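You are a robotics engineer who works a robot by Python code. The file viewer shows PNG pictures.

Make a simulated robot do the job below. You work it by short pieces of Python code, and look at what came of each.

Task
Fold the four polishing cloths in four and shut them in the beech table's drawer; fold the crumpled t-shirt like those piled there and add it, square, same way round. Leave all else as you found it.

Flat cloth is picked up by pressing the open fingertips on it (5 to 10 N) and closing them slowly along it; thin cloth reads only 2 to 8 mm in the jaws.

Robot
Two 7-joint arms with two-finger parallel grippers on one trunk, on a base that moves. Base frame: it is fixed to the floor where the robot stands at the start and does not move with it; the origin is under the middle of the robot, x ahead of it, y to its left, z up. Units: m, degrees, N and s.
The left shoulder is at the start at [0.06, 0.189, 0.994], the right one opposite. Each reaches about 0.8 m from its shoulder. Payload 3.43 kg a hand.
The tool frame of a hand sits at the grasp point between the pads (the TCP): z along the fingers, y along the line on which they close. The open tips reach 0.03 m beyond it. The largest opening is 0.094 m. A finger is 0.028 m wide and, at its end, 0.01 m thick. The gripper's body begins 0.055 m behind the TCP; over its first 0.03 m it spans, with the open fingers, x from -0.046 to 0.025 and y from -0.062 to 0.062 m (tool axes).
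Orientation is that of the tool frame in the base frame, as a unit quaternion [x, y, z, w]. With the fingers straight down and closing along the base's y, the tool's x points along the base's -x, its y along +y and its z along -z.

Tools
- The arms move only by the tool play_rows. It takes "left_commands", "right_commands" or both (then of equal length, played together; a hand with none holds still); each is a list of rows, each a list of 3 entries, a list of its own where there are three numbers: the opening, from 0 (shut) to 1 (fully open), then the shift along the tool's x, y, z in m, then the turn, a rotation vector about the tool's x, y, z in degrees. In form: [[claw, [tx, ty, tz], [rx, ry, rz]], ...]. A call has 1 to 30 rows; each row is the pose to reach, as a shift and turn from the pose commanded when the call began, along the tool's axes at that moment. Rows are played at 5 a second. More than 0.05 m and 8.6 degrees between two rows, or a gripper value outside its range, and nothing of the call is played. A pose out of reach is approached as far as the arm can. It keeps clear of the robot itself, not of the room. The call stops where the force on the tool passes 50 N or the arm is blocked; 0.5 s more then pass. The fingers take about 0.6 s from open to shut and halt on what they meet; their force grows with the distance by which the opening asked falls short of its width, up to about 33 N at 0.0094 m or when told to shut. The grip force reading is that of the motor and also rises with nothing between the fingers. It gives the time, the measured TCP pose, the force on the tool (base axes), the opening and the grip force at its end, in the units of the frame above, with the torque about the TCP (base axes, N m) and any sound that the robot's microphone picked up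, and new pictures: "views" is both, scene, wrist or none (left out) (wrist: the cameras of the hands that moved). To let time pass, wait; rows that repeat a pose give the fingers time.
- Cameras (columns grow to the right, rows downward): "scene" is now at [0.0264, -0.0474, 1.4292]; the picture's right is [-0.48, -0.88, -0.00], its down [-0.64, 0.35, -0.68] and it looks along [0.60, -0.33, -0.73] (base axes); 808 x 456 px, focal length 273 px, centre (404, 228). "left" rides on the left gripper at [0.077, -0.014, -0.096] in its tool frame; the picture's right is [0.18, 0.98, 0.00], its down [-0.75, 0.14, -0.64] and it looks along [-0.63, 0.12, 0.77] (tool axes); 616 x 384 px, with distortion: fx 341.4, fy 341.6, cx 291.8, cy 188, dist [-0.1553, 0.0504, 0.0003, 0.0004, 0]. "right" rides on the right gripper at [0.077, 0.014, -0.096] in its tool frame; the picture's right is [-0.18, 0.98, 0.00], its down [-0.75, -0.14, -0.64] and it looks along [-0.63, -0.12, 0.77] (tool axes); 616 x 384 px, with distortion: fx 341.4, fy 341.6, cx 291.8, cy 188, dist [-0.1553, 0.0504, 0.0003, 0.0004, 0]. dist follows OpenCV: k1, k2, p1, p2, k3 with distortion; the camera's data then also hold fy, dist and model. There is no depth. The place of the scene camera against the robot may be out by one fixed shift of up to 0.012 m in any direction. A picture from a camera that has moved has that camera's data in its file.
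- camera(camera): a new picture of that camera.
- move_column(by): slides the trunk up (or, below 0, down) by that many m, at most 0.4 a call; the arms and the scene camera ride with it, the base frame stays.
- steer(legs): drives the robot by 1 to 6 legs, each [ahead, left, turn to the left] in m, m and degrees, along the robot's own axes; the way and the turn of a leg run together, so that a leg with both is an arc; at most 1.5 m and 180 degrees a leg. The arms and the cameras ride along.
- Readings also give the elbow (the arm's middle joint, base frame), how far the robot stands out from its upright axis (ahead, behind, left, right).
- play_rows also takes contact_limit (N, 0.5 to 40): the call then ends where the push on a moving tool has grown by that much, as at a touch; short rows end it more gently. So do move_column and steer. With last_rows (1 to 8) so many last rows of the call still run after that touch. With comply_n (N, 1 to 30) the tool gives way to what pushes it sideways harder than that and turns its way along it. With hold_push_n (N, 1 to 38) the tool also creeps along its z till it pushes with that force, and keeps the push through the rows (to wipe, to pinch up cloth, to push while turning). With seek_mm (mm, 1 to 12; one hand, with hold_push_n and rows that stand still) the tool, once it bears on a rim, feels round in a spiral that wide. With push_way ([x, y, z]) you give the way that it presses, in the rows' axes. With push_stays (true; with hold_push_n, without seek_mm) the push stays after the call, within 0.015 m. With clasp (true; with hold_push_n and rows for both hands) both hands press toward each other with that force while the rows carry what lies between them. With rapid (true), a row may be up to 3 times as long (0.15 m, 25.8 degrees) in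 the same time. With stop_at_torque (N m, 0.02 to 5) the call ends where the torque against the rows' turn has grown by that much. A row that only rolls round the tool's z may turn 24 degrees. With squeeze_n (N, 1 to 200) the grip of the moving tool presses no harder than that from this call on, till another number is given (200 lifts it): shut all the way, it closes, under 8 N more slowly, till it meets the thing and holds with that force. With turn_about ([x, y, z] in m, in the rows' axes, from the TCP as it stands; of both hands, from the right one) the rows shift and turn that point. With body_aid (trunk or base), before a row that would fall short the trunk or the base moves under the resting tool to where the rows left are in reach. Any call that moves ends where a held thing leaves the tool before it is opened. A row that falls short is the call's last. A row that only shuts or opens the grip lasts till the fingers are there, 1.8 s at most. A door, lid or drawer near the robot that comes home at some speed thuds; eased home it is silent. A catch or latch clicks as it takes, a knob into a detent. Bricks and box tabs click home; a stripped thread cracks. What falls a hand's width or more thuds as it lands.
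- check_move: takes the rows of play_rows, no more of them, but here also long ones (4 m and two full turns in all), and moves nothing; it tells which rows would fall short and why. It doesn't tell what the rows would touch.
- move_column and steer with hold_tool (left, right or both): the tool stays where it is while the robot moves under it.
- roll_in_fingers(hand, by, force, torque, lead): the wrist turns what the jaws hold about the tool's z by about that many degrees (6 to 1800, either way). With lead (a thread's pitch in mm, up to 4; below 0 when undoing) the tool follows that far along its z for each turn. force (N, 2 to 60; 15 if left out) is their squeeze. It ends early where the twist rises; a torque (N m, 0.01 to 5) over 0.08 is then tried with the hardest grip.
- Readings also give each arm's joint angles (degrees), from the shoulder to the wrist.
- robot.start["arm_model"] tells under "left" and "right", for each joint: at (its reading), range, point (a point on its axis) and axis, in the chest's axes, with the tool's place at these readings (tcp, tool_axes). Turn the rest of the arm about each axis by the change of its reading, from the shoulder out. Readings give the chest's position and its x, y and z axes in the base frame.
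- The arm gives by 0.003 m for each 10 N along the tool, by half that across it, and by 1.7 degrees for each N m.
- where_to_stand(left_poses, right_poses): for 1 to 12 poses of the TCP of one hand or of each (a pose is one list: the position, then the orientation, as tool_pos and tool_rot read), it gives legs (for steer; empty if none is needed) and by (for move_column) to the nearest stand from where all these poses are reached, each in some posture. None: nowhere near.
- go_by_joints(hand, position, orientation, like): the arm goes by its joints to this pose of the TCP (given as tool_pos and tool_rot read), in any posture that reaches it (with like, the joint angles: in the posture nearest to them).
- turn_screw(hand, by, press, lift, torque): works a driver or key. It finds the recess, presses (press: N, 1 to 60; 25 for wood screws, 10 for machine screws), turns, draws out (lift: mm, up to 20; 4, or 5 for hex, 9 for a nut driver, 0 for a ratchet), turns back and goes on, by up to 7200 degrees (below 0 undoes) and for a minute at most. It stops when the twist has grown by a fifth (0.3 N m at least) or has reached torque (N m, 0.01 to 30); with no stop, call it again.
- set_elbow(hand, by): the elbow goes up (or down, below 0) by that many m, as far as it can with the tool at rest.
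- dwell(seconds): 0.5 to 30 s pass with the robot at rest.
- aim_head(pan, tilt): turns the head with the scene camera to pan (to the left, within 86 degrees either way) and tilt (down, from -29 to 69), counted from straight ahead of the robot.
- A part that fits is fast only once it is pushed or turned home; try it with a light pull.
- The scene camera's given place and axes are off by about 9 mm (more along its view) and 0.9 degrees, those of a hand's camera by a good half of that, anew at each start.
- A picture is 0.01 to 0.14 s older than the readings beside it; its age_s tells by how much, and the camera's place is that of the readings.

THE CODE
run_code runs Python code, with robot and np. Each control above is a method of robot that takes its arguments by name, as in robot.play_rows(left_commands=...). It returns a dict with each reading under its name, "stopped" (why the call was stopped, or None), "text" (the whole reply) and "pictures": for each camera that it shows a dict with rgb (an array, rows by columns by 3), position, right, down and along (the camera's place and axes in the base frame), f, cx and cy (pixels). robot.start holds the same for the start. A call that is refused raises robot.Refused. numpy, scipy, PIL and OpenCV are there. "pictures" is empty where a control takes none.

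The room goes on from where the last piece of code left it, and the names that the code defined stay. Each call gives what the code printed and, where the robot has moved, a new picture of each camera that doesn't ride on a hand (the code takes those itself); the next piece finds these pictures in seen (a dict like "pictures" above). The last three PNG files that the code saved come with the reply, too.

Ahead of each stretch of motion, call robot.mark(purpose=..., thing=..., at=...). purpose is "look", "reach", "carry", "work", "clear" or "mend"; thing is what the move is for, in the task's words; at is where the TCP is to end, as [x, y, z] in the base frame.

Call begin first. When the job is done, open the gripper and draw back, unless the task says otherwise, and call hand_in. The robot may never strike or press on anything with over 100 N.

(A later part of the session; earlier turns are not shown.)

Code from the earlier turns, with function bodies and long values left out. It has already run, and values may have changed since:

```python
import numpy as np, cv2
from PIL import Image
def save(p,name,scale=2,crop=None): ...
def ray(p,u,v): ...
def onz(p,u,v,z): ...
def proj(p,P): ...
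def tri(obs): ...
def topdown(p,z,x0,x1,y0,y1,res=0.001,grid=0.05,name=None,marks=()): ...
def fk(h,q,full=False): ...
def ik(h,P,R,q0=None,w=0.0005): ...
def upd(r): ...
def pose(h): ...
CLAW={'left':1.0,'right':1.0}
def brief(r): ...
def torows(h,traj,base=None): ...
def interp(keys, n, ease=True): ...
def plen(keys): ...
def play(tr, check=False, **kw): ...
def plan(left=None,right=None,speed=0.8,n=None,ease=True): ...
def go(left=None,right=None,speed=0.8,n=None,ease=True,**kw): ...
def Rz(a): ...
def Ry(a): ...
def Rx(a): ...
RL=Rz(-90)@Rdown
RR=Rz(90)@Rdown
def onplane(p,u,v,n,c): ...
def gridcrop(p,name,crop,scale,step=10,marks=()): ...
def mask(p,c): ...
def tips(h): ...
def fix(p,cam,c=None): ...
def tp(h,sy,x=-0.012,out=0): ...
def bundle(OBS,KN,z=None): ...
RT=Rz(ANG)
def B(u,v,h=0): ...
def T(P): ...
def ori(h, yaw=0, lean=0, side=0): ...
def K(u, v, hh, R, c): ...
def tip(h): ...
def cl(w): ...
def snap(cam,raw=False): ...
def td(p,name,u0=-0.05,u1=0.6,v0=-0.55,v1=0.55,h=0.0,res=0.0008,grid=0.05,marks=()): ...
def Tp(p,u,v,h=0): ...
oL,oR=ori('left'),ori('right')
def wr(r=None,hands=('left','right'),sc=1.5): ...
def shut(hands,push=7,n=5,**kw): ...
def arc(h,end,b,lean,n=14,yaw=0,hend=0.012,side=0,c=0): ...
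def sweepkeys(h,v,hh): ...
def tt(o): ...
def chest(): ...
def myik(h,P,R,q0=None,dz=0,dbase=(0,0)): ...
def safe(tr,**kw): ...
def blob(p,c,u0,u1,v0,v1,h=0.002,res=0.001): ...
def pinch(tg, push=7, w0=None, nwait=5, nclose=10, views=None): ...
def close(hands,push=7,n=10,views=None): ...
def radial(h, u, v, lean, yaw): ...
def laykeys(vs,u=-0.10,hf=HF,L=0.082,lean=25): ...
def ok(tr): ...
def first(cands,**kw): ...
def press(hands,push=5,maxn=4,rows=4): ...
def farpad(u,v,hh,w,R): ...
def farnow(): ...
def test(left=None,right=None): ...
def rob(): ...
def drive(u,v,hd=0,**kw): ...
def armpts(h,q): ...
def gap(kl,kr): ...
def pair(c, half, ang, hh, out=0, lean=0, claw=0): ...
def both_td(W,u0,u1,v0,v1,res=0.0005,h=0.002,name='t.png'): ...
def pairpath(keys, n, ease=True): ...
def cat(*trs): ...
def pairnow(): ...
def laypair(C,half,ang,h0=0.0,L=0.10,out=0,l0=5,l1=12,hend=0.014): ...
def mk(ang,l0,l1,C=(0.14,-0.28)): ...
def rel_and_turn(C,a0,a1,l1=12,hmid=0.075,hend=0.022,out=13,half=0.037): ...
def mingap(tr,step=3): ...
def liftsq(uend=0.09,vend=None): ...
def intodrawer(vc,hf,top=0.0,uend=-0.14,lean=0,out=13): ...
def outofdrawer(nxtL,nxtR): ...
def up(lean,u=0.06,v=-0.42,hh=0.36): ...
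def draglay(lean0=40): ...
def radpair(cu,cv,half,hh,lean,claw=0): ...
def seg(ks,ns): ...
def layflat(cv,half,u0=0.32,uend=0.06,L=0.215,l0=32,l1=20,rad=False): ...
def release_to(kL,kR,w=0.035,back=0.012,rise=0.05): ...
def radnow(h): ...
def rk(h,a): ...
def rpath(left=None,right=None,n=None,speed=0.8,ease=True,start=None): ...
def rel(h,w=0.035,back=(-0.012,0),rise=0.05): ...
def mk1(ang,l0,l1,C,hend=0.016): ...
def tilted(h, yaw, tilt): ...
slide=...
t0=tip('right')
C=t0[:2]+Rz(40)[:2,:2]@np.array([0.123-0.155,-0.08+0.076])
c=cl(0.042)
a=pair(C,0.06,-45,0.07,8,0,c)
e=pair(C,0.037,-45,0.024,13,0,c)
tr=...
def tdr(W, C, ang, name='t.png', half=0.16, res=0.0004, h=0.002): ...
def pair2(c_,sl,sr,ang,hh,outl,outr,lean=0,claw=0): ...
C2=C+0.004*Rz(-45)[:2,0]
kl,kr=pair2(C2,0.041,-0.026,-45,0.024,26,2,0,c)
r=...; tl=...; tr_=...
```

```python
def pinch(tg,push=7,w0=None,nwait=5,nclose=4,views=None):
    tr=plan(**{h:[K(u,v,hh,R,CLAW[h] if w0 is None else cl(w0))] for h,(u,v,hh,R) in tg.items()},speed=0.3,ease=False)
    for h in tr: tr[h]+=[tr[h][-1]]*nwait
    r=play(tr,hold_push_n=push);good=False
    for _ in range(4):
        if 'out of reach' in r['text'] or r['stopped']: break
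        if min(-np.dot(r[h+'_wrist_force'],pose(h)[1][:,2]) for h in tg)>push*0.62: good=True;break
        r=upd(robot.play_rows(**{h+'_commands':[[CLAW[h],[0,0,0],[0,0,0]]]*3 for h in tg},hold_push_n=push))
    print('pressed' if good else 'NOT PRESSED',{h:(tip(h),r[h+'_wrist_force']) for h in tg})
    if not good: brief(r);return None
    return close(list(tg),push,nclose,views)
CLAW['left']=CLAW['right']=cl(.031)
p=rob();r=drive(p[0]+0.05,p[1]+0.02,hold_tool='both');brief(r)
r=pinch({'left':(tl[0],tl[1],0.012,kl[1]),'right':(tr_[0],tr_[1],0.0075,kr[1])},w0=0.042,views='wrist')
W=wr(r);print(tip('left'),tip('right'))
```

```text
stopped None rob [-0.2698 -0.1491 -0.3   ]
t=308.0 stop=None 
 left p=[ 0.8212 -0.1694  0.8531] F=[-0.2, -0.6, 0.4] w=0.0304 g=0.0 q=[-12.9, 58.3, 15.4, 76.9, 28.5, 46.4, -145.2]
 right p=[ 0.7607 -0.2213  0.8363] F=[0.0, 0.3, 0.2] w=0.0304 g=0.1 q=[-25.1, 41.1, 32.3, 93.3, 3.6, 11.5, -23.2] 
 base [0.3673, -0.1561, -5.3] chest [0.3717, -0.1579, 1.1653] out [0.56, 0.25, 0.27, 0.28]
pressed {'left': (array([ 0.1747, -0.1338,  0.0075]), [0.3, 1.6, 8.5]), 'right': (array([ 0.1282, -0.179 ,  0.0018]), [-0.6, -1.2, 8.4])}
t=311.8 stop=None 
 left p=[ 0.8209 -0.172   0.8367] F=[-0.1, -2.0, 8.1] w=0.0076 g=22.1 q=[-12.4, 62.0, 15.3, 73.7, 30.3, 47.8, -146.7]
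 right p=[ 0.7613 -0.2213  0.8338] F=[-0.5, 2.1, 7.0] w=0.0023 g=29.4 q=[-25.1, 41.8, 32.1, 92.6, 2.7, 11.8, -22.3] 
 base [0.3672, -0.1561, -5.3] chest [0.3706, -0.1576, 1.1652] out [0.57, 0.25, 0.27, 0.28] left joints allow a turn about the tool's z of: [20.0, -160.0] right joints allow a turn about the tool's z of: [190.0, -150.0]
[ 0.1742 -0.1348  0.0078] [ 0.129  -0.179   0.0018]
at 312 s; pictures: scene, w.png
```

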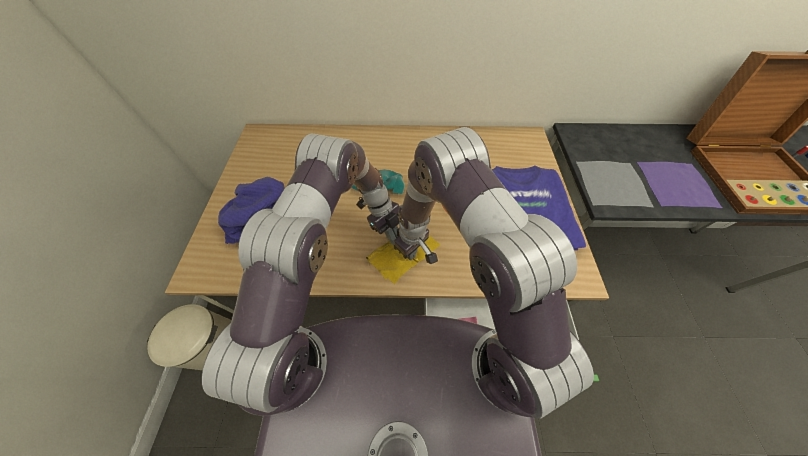

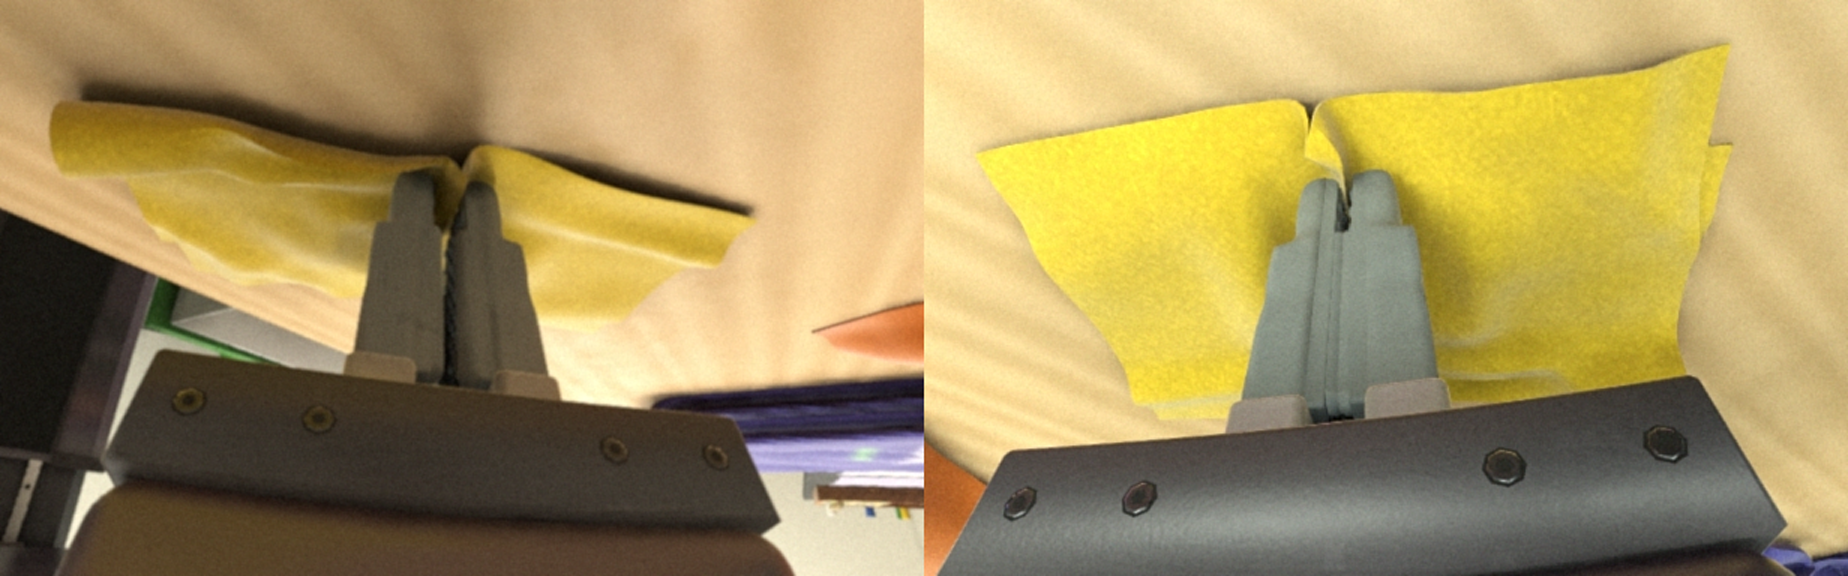

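```python
def rigid(keys,n=None,speed=0.7,ease=True,base=None):
    # keys: (u,v,h,turn,lean) of the point midway between the fingertips; hands keep their relative pose
    base=base or {h:pose(h) for h in('left','right')}
    mid=np.mean([P+0.03*R[:,2] for P,R in base.values()],0);m=T(mid)
    keys=np.array([[*m,0,0]]+[list(k) for k in keys],float)
    def at(a):
        Rr=RT@Ry(-a[4])@Rz(a[3])@RT.T
        return {h:(B(*a[:3])+Rr@(P-mid),Rr@R,CLAW[h]) for h,(P,R) in base.items()}
    d=np.r_[0,np.cumsum([max(max(plen([at(a)[h],at(b)[h]]) for h in base),0.05) for a,b in zip(keys[:-1],keys[1:])])]
    if n is None:n=max(2,int(np.ceil(d[-1]*1.2/speed)))
    t=np.arange(1,n+1)/n
    if ease:t=0.6*t+0.4*(3*t*t-2*t**3)
    rows=[at([np.interp(x*d[-1],d,keys[:,j]) for j in range(5)]) for x in t]
    return {h:[a[h] for a in rows] for h in base}
pn=pairnow();print(pn)
robot.mark(purpose="carry",thing="yellow polishing cloth to the drawer",at=list(B(-0.14,-0.53,-0.057)))
r=first([rigid([(pn[0],pn[1],0.06,0,0),(0.14,-0.16,0.12,12,0),(0.11,-0.17,0.128,45,0)])],views='both')
if r:
    W=wr(r);save(r['pictures']['scene'],'a.png',5,(310,170,500,300))
```

```text
[np.float64(0.15159524027490157), np.float64(-0.15691865273237007), np.float64(0.03161750574831173), np.float64(-45.58996831020066), np.float64(0.0047922315342840425)]
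variant 0
t=314.5 stop=None 
 left p=[ 0.7467 -0.1657  0.9572] F=[-0.1, -1.1, 0.2] w=0.0036 g=9.2 q=[-13.4, 21.0, 30.0, 109.9, 65.0, 27.8, -137.5]
 right p=[ 0.7391 -0.2435  0.9543] F=[-0.1, 1.0, 0.4] w=0.0023 g=29.0 q=[-22.3, 19.7, 29.5, 106.6, 4.1, 23.4, -71.3] 
 base [0.3672, -0.1561, -5.3] chest [0.3709, -0.1579, 1.1652] out [0.43, 0.25, 0.27, 0.28] left joints allow a turn about the tool's z of: [60.0, -160.0] right joints allow a turn about the tool's z of: [240.0, -100.0]
tips [ 0.109  -0.1386  0.1282] [ 0.1082 -0.2028  0.1223]
at 315 s; pictures: scene, w.png, a.png
```

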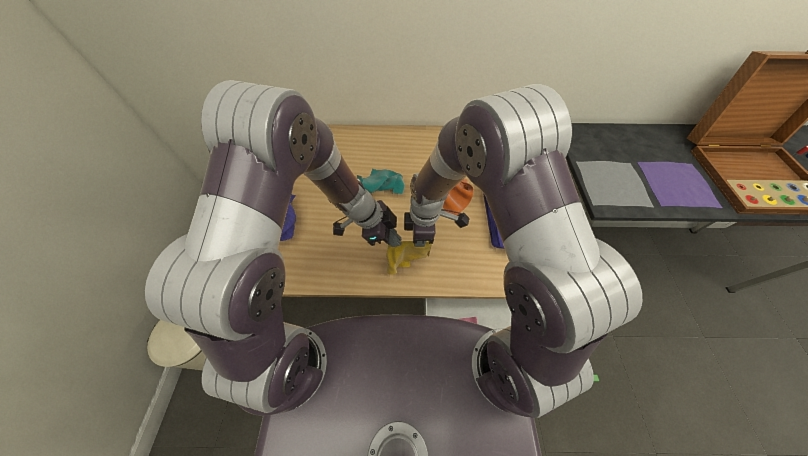

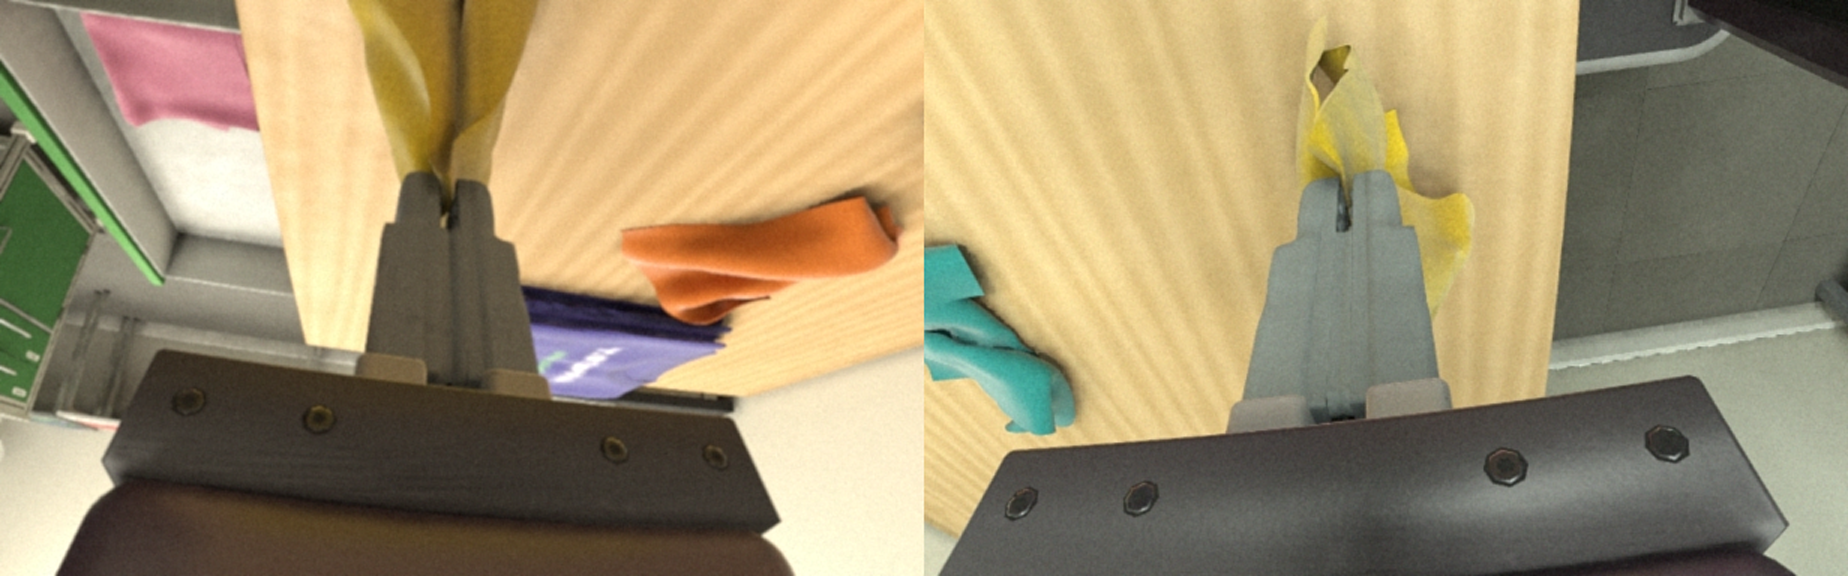

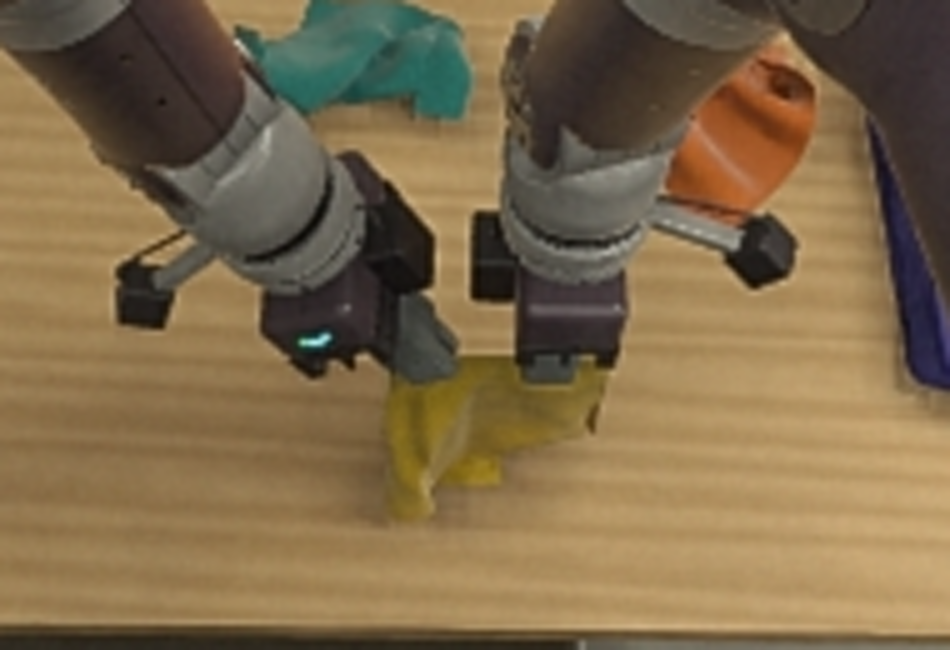

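```python
robot.mark(purpose="mend",thing="yellow polishing cloth, open it again",at=list(B(0.15,-0.12,0.04)))
r=first([rigid([(0.14,-0.15,0.115,0,0),(0.145,-0.14,0.07,0,0)],n=8)],views='both')
if r:
    W=wr(r);save(r['pictures']['scene'],'a.png',5,(310,170,500,300))
```

```text
variant 0
t=316.9 stop=None 
 left p=[ 0.7862 -0.1381  0.9015] F=[-0.3, -1.1, 0.3] w=0.0036 g=8.7 q=[-7.3, 32.1, 32.7, 98.4, 64.5, 28.5, -143.8]
 right p=[ 0.7782 -0.2153  0.8989] F=[-0.1, 0.5, 0.3] w=0.0023 g=29.6 q=[-24.5, 33.8, 28.9, 93.9, 4.1, 22.5, -69.1] 
 base [0.3672, -0.1561, -5.3] chest [0.3718, -0.1575, 1.1653] out [0.46, 0.25, 0.26, 0.28] left joints allow a turn about the tool's z of: [60.0, -160.0] right joints allow a turn about the tool's z of: [240.0, -100.0]
tips [ 0.146  -0.1077  0.0725] [ 0.1447 -0.1713  0.0669]
at 317 s; pictures: scene, w.png, a.png
```

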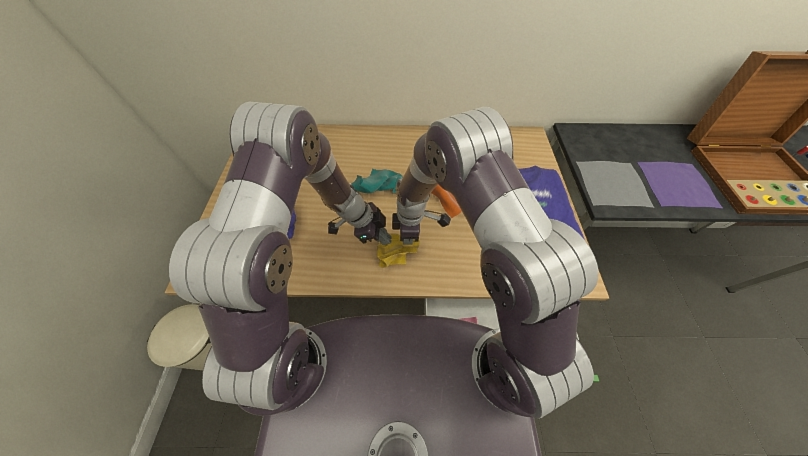

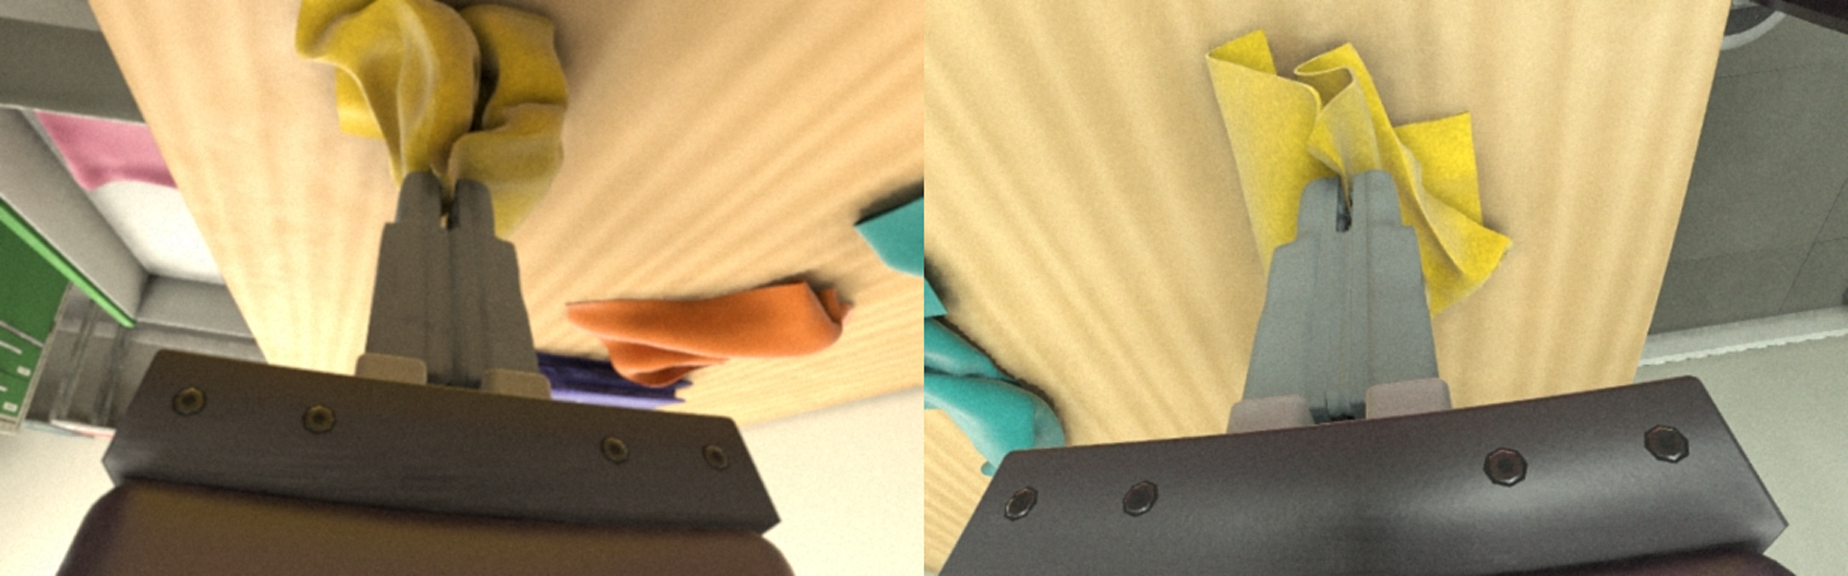

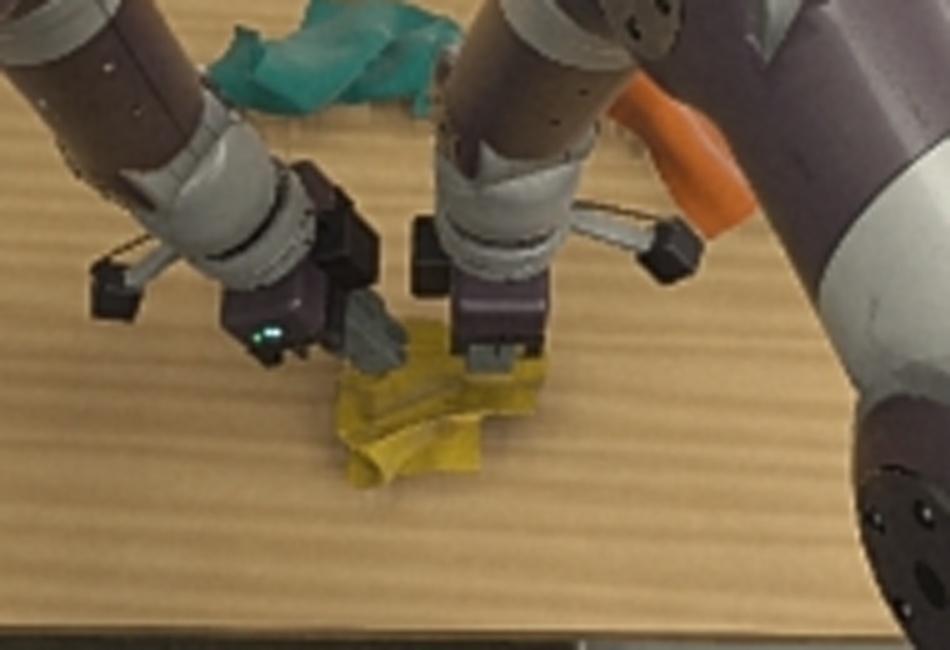

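```python
c=cl(0.034)
tr=rigid([(0.215,-0.14,0.03,0,0)],n=5)
r=first([tr])
ks={}
for h,tg in(('left',K(0.17,0.06,0.12,oL,c)),('right',K(0.13,-0.2,0.075,oR,c))):
    t0=tip(h);R_=pose(h)[1];s_=1 if h=='left' else -1
    ks[h]=[(*pose(h),0),K(t0[0],t0[1],t0[2]+0.004,R_,c),K(t0[0],t0[1]+0.012*s_,t0[2]+0.045,R_,c),tg]
r=first([seg(ks,[3,3,7])],views='both')
if r:
    W=wr(r);td(fix(r['pictures']['scene'],'scene'),'s.png',-0.02,0.3,-0.3,0.05,res=0.0004);td(W['right'],'t.png',-0.02,0.3,-0.3,0.05,res=0.0004)
```

```text
variant 0
t=318.5 stop=None 
 left p=[ 0.8554 -0.144   0.862 ] F=[-0.2, -0.8, 0.2] w=0.0036 g=8.8 q=[-6.1, 49.1, 24.4, 82.7, 53.5, 32.5, -132.3]
 right p=[ 0.8476 -0.222   0.86  ] F=[-0.1, 0.6, 0.3] w=0.0023 g=29.3 q=[-20.8, 49.3, 23.6, 76.9, 3.2, 29.4, -71.7] 
 base [0.3672, -0.1561, -5.3] chest [0.3719, -0.1576, 1.1653] out [0.54, 0.25, 0.26, 0.27] left joints allow a turn about the tool's z of: [40.0, -150.0] right joints allow a turn about the tool's z of: [240.0, -100.0]
tips [ 0.2154 -0.1075  0.033 ] [ 0.2145 -0.1719  0.028 ]
variant 0
t=322.1 stop=None 
 left p=[0.8231 0.0137 0.952 ] F=[-0.3, -0.7, 0.2] w=0.0327 g=0.0 q=[3.0, 29.6, 19.3, 103.6, -0.1, 27.6, -92.8]
 right p=[ 0.7608 -0.2431  0.9066] F=[-0.1, 0.3, 0.2] w=0.0323 g=0.0 q=[-22.2, 29.1, 31.2, 98.7, 0.0, 20.7, -67.9] 
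 base [0.3672, -0.1561, -5.3] chest [0.3715, -0.1574, 1.1653] out [0.48, 0.25, 0.31, 0.27] left joints allow a turn about the tool's z of: [80.0, -260.0] right joints allow a turn about the tool's z of: [240.0, -100.0]
tips [0.1694 0.0598 0.12  ] [ 0.1299 -0.2014  0.0746]
at 322 s; pictures: scene, w.png, s.png, t.png
```

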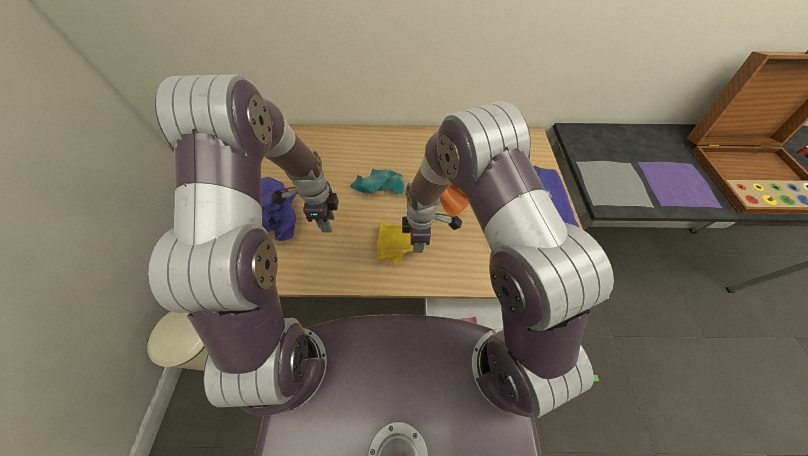

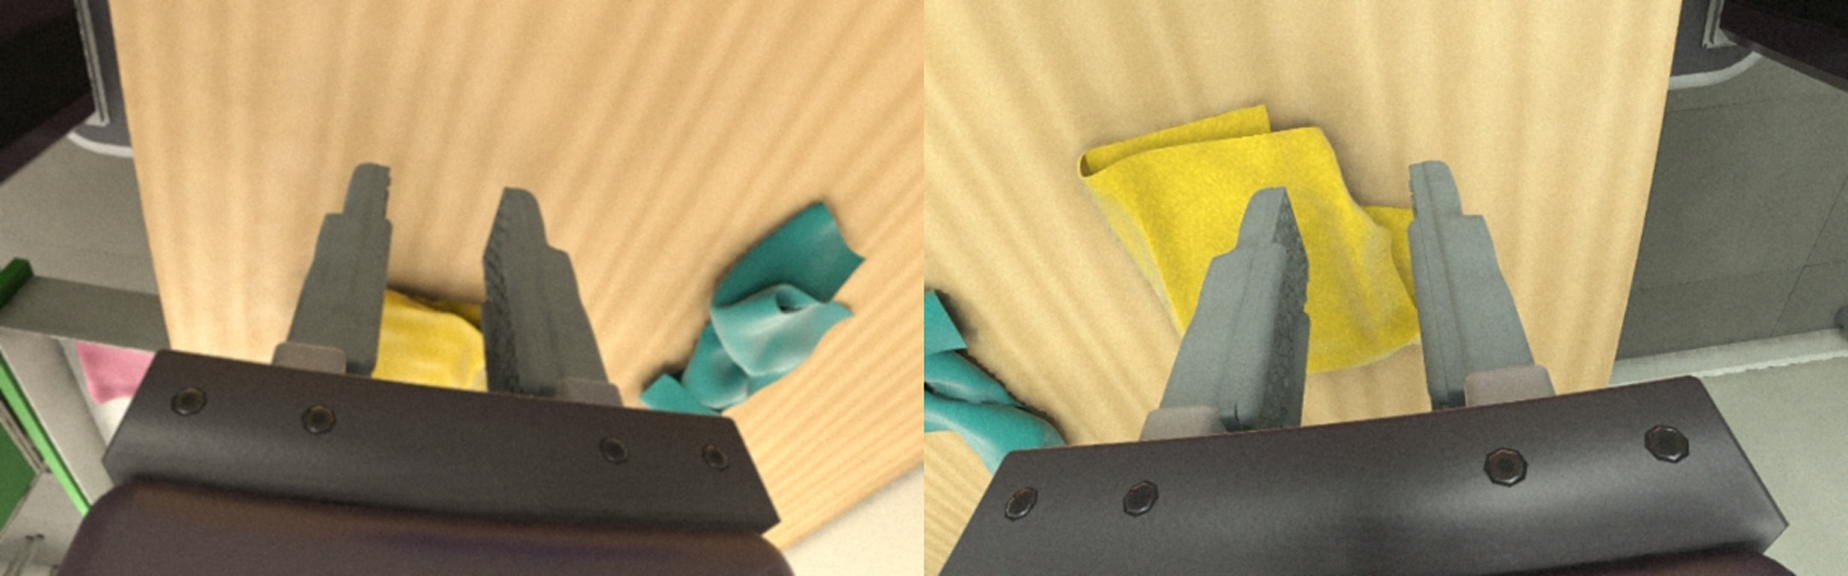

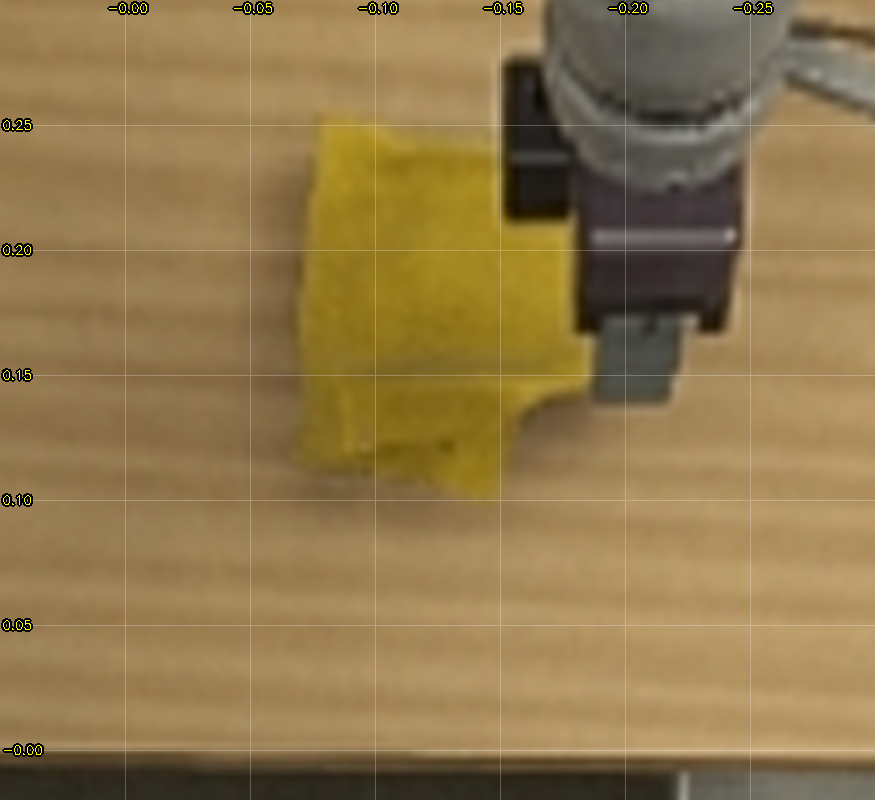

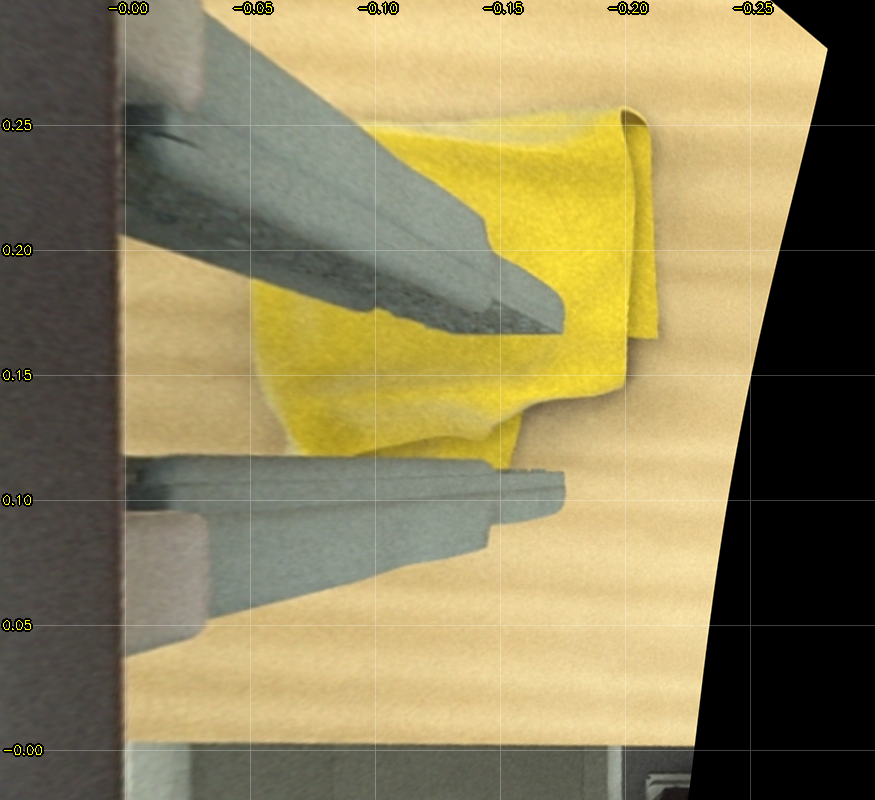

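```python
robot.mark(purpose="mend",thing="yellow polishing cloth, free corner",at=list(B(0.108,-0.131,0.03)))
c=cl(0.03);oP=ori('right',-100)
r=first([rpath(right=[[0.108,-0.135,0.05,0,-90,c],[0.108,-0.131,0.025,0,-100,c]])],views='wrist')
if r:
    W=wr(r,('right',),2);td(W['right'],'t.png',0.04,0.28,-0.25,-0.03,res=0.00025,marks=[tip('right')])
```

```text
variant 0
t=326.1 stop=None 
 left p=[0.8233 0.0139 0.9518] F=[-0.2, -0.6, 0.2] w=0.0327 g=0.0 q=[3.0, 29.6, 19.3, 103.6, -0.1, 27.6, -92.8]
 right p=[ 0.7453 -0.1706  0.8571] F=[-0.1, 0.2, 0.2] w=0.0290 g=0.1 q=[-33.3, 38.7, 31.8, 91.6, 0.8, 18.0, 42.7] 
 base [0.3672, -0.1561, -5.3] chest [0.3718, -0.1571, 1.1653] out [0.48, 0.25, 0.31, 0.28] right joints allow a turn about the tool's z of: [130.0, -210.0]
tips [0.1696 0.06   0.1198] [ 0.1079 -0.1305  0.0251]
at 326 s; pictures: scene, w.png, t.png
```

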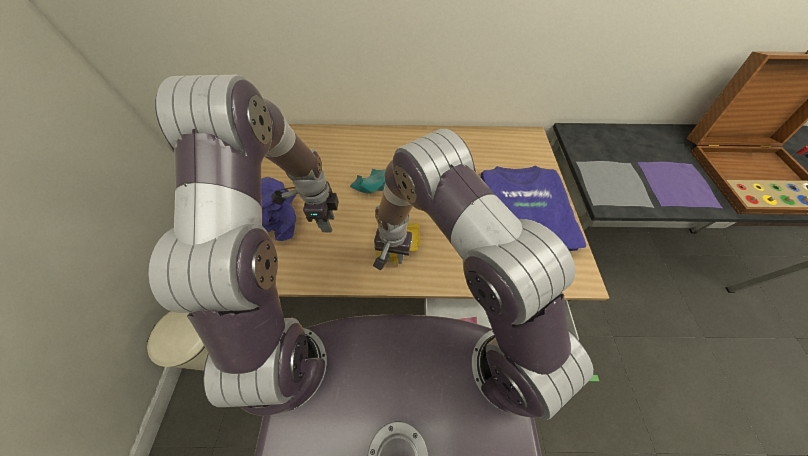

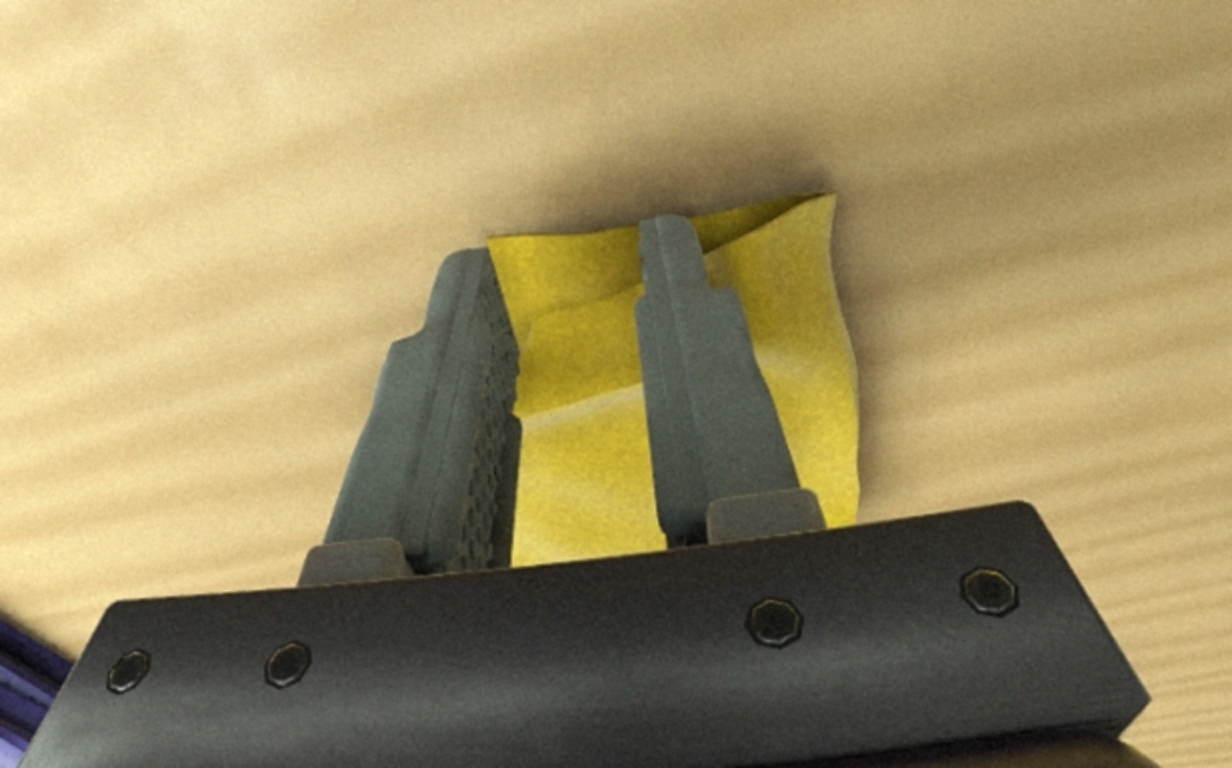

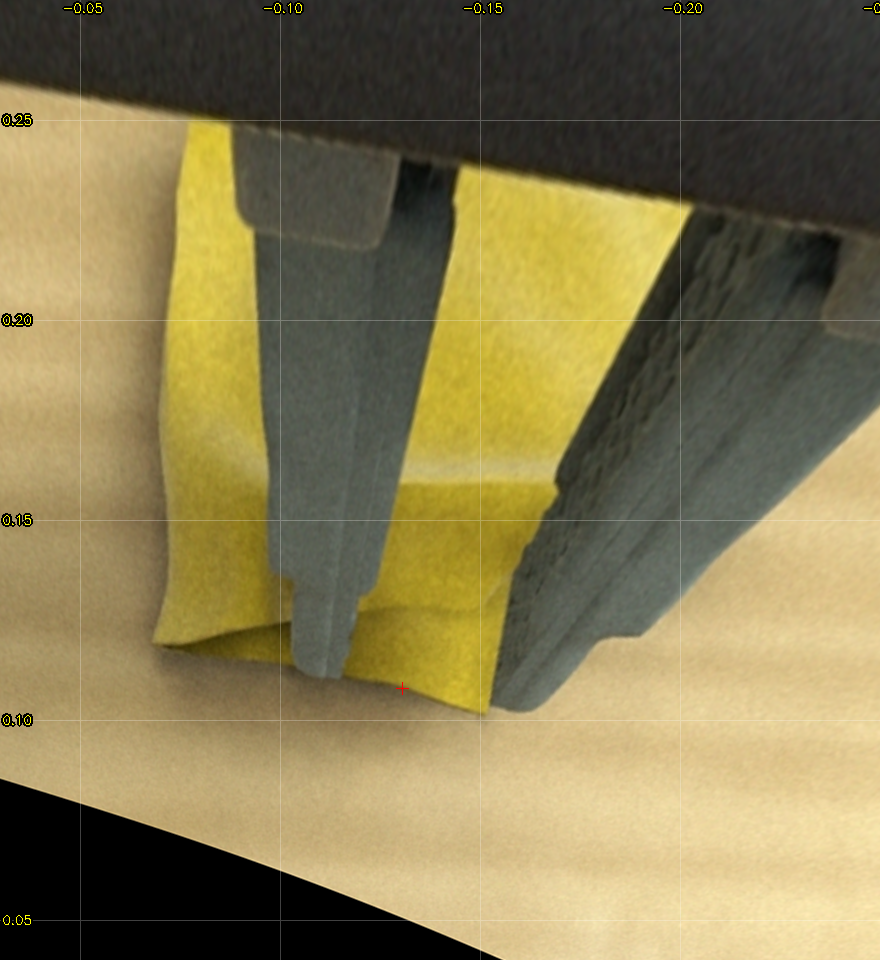

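```python
oP=ori('right',-103)
r=go(right=[K(0.104,-0.134,0.012,oP,c)],n=2,ease=False)
r=pinch({'right':(0.105,-0.134,0.005,oP)},views='wrist')
if r:
    r=first([rpath(right=[[0.10,-0.134,0.06,0,-103,0],[0.10,-0.11,0.2,10,-95,0],[0.08,-0.08,0.33,30,-90,0]],left=[[0.12,0.17,0.15,0,0,cl(.034)]],speed=0.7)],views='both')
    if r: W=wr(r);save(r['pictures']['scene'],'a.png',5,(310,120,500,300))
```

```text
pressed {'right': (array([ 0.1051, -0.1338,  0.0006]), [-1.0, -0.1, 8.4])}
t=330.8 stop=None 
 left p=[0.8232 0.0139 0.9519] F=[-0.5, -0.7, 0.2] w=0.0327 g=0.2 q=[3.0, 29.6, 19.3, 103.5, -0.1, 27.6, -92.8]
 right p=[ 0.742  -0.1733  0.8327] F=[-1.0, 0.9, 8.4] w=0.0017 g=24.4 q=[-33.4, 41.9, 33.2, 90.0, -0.6, 14.5, 47.3] 
 base [0.3673, -0.1561, -5.3] chest [0.3713, -0.1571, 1.1653] out [0.48, 0.25, 0.31, 0.28] right joints allow a turn about the tool's z of: [120.0, -220.0]
variant 0
t=333.6 stop=stopped in row 12 (right hand): the held thing left the tool; the commanded pose is now the measured one 
 left p=[0.7845 0.1248 0.9802] F=[-0.3, -0.7, 0.5] w=0.0327 g=0.1 q=[21.4, 23.8, 18.1, 110.5, 0.5, 27.5, -112.0]
 right p=[ 0.7124 -0.1284  1.1472] F=[-0.4, 0.1, 0.2] w=0.0000 g=11.6 q=[-41.4, -9.9, 23.3, 115.7, 0.6, 22.8, 41.0] 
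 base [0.3672, -0.1561, -5.3] chest [0.3706, -0.1571, 1.1691] out [0.44, 0.25, 0.42, 0.28] left joints allow a turn about the tool's z of: [60.0, -280.0] right joints allow a turn about the tool's z of: [130.0, -210.0] stopped in row 12 (right hand): the held thing left the tool; the commanded pose is now the measured one
tips [0.1214 0.167  0.1482] [ 0.0821 -0.082   0.3187]
at 334 s; pictures: scene, w.png, a.png
```

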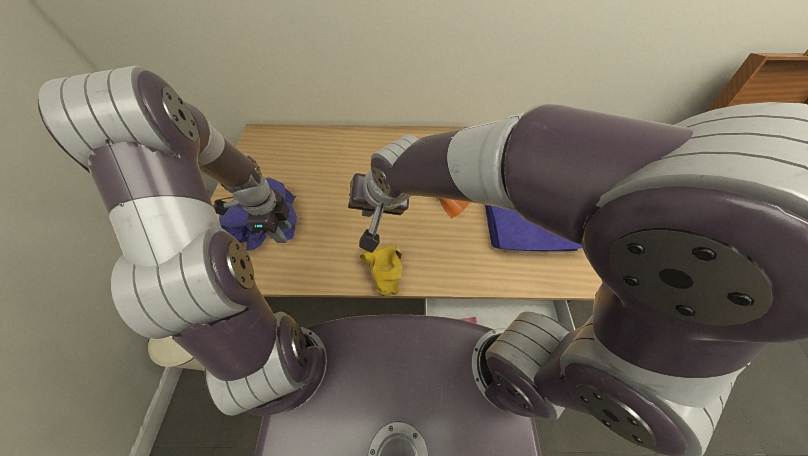

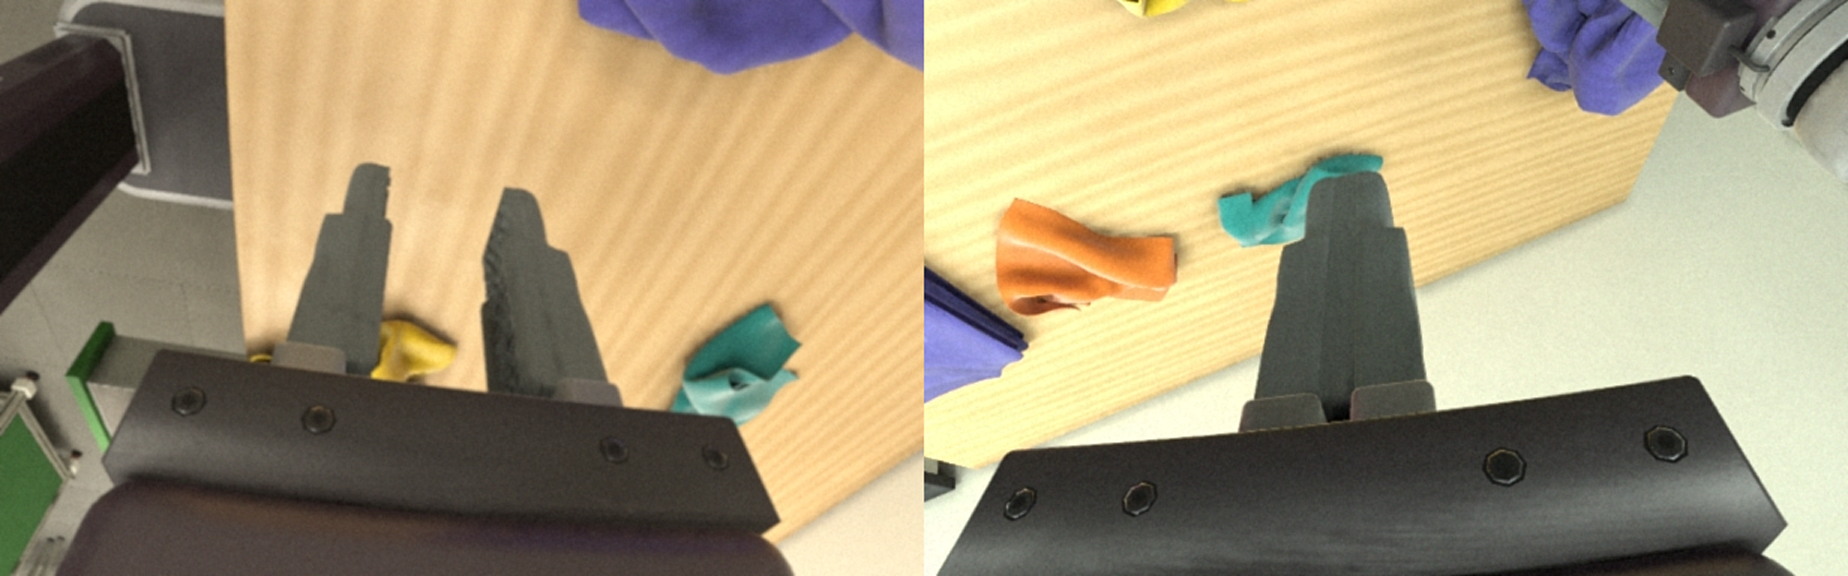

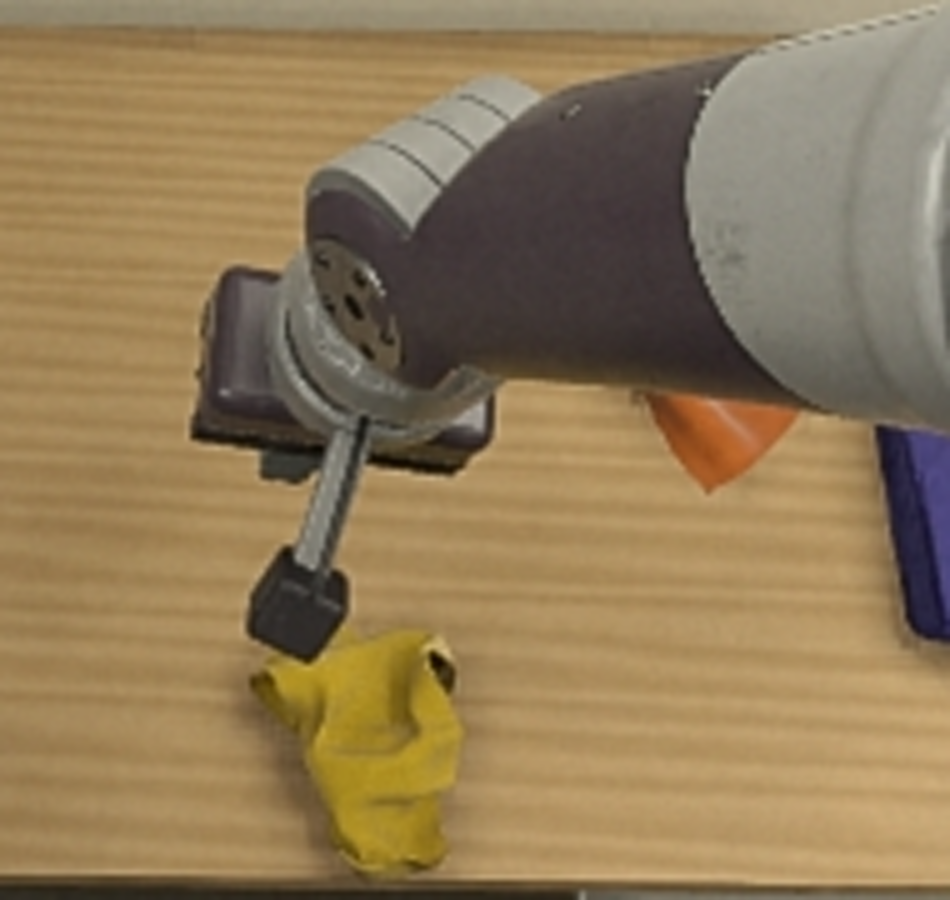

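```python
CLAW['right']=0;c=cl(0.09)
r=first([rpath(right=[[0.13,-0.13,0.22,12,-90,c],[0.16,-0.11,0.13,0,-90,c]])],views='both')
if r:
    W=wr(r,('right',),2.5);td(W['right'],'t.png',-0.02,0.22,-0.23,0.01,h=0.01,res=0.00025,marks=[tip('right')])
```

```text
variant 0
t=336.1 stop=None 
 left p=[0.7849 0.125  0.9801] F=[-0.2, -0.7, 0.4] w=0.0327 g=0.0 q=[21.3, 23.7, 18.1, 110.6, 0.5, 27.5, -111.9]
 right p=[ 0.7995 -0.1548  0.9615] F=[0.1, 0.5, 0.2] w=0.0898 g=0.1 q=[-31.9, 33.0, 23.9, 85.3, -0.1, 37.8, 32.0] 
 base [0.3672, -0.1561, -5.3] chest [0.3716, -0.1568, 1.1692] out [0.48, 0.25, 0.42, 0.28] right joints allow a turn about the tool's z of: [140.0, -200.0]
tips [0.1218 0.1672 0.1481] [ 0.1606 -0.1102  0.1295]
at 336 s; pictures: scene, w.png, t.png
```

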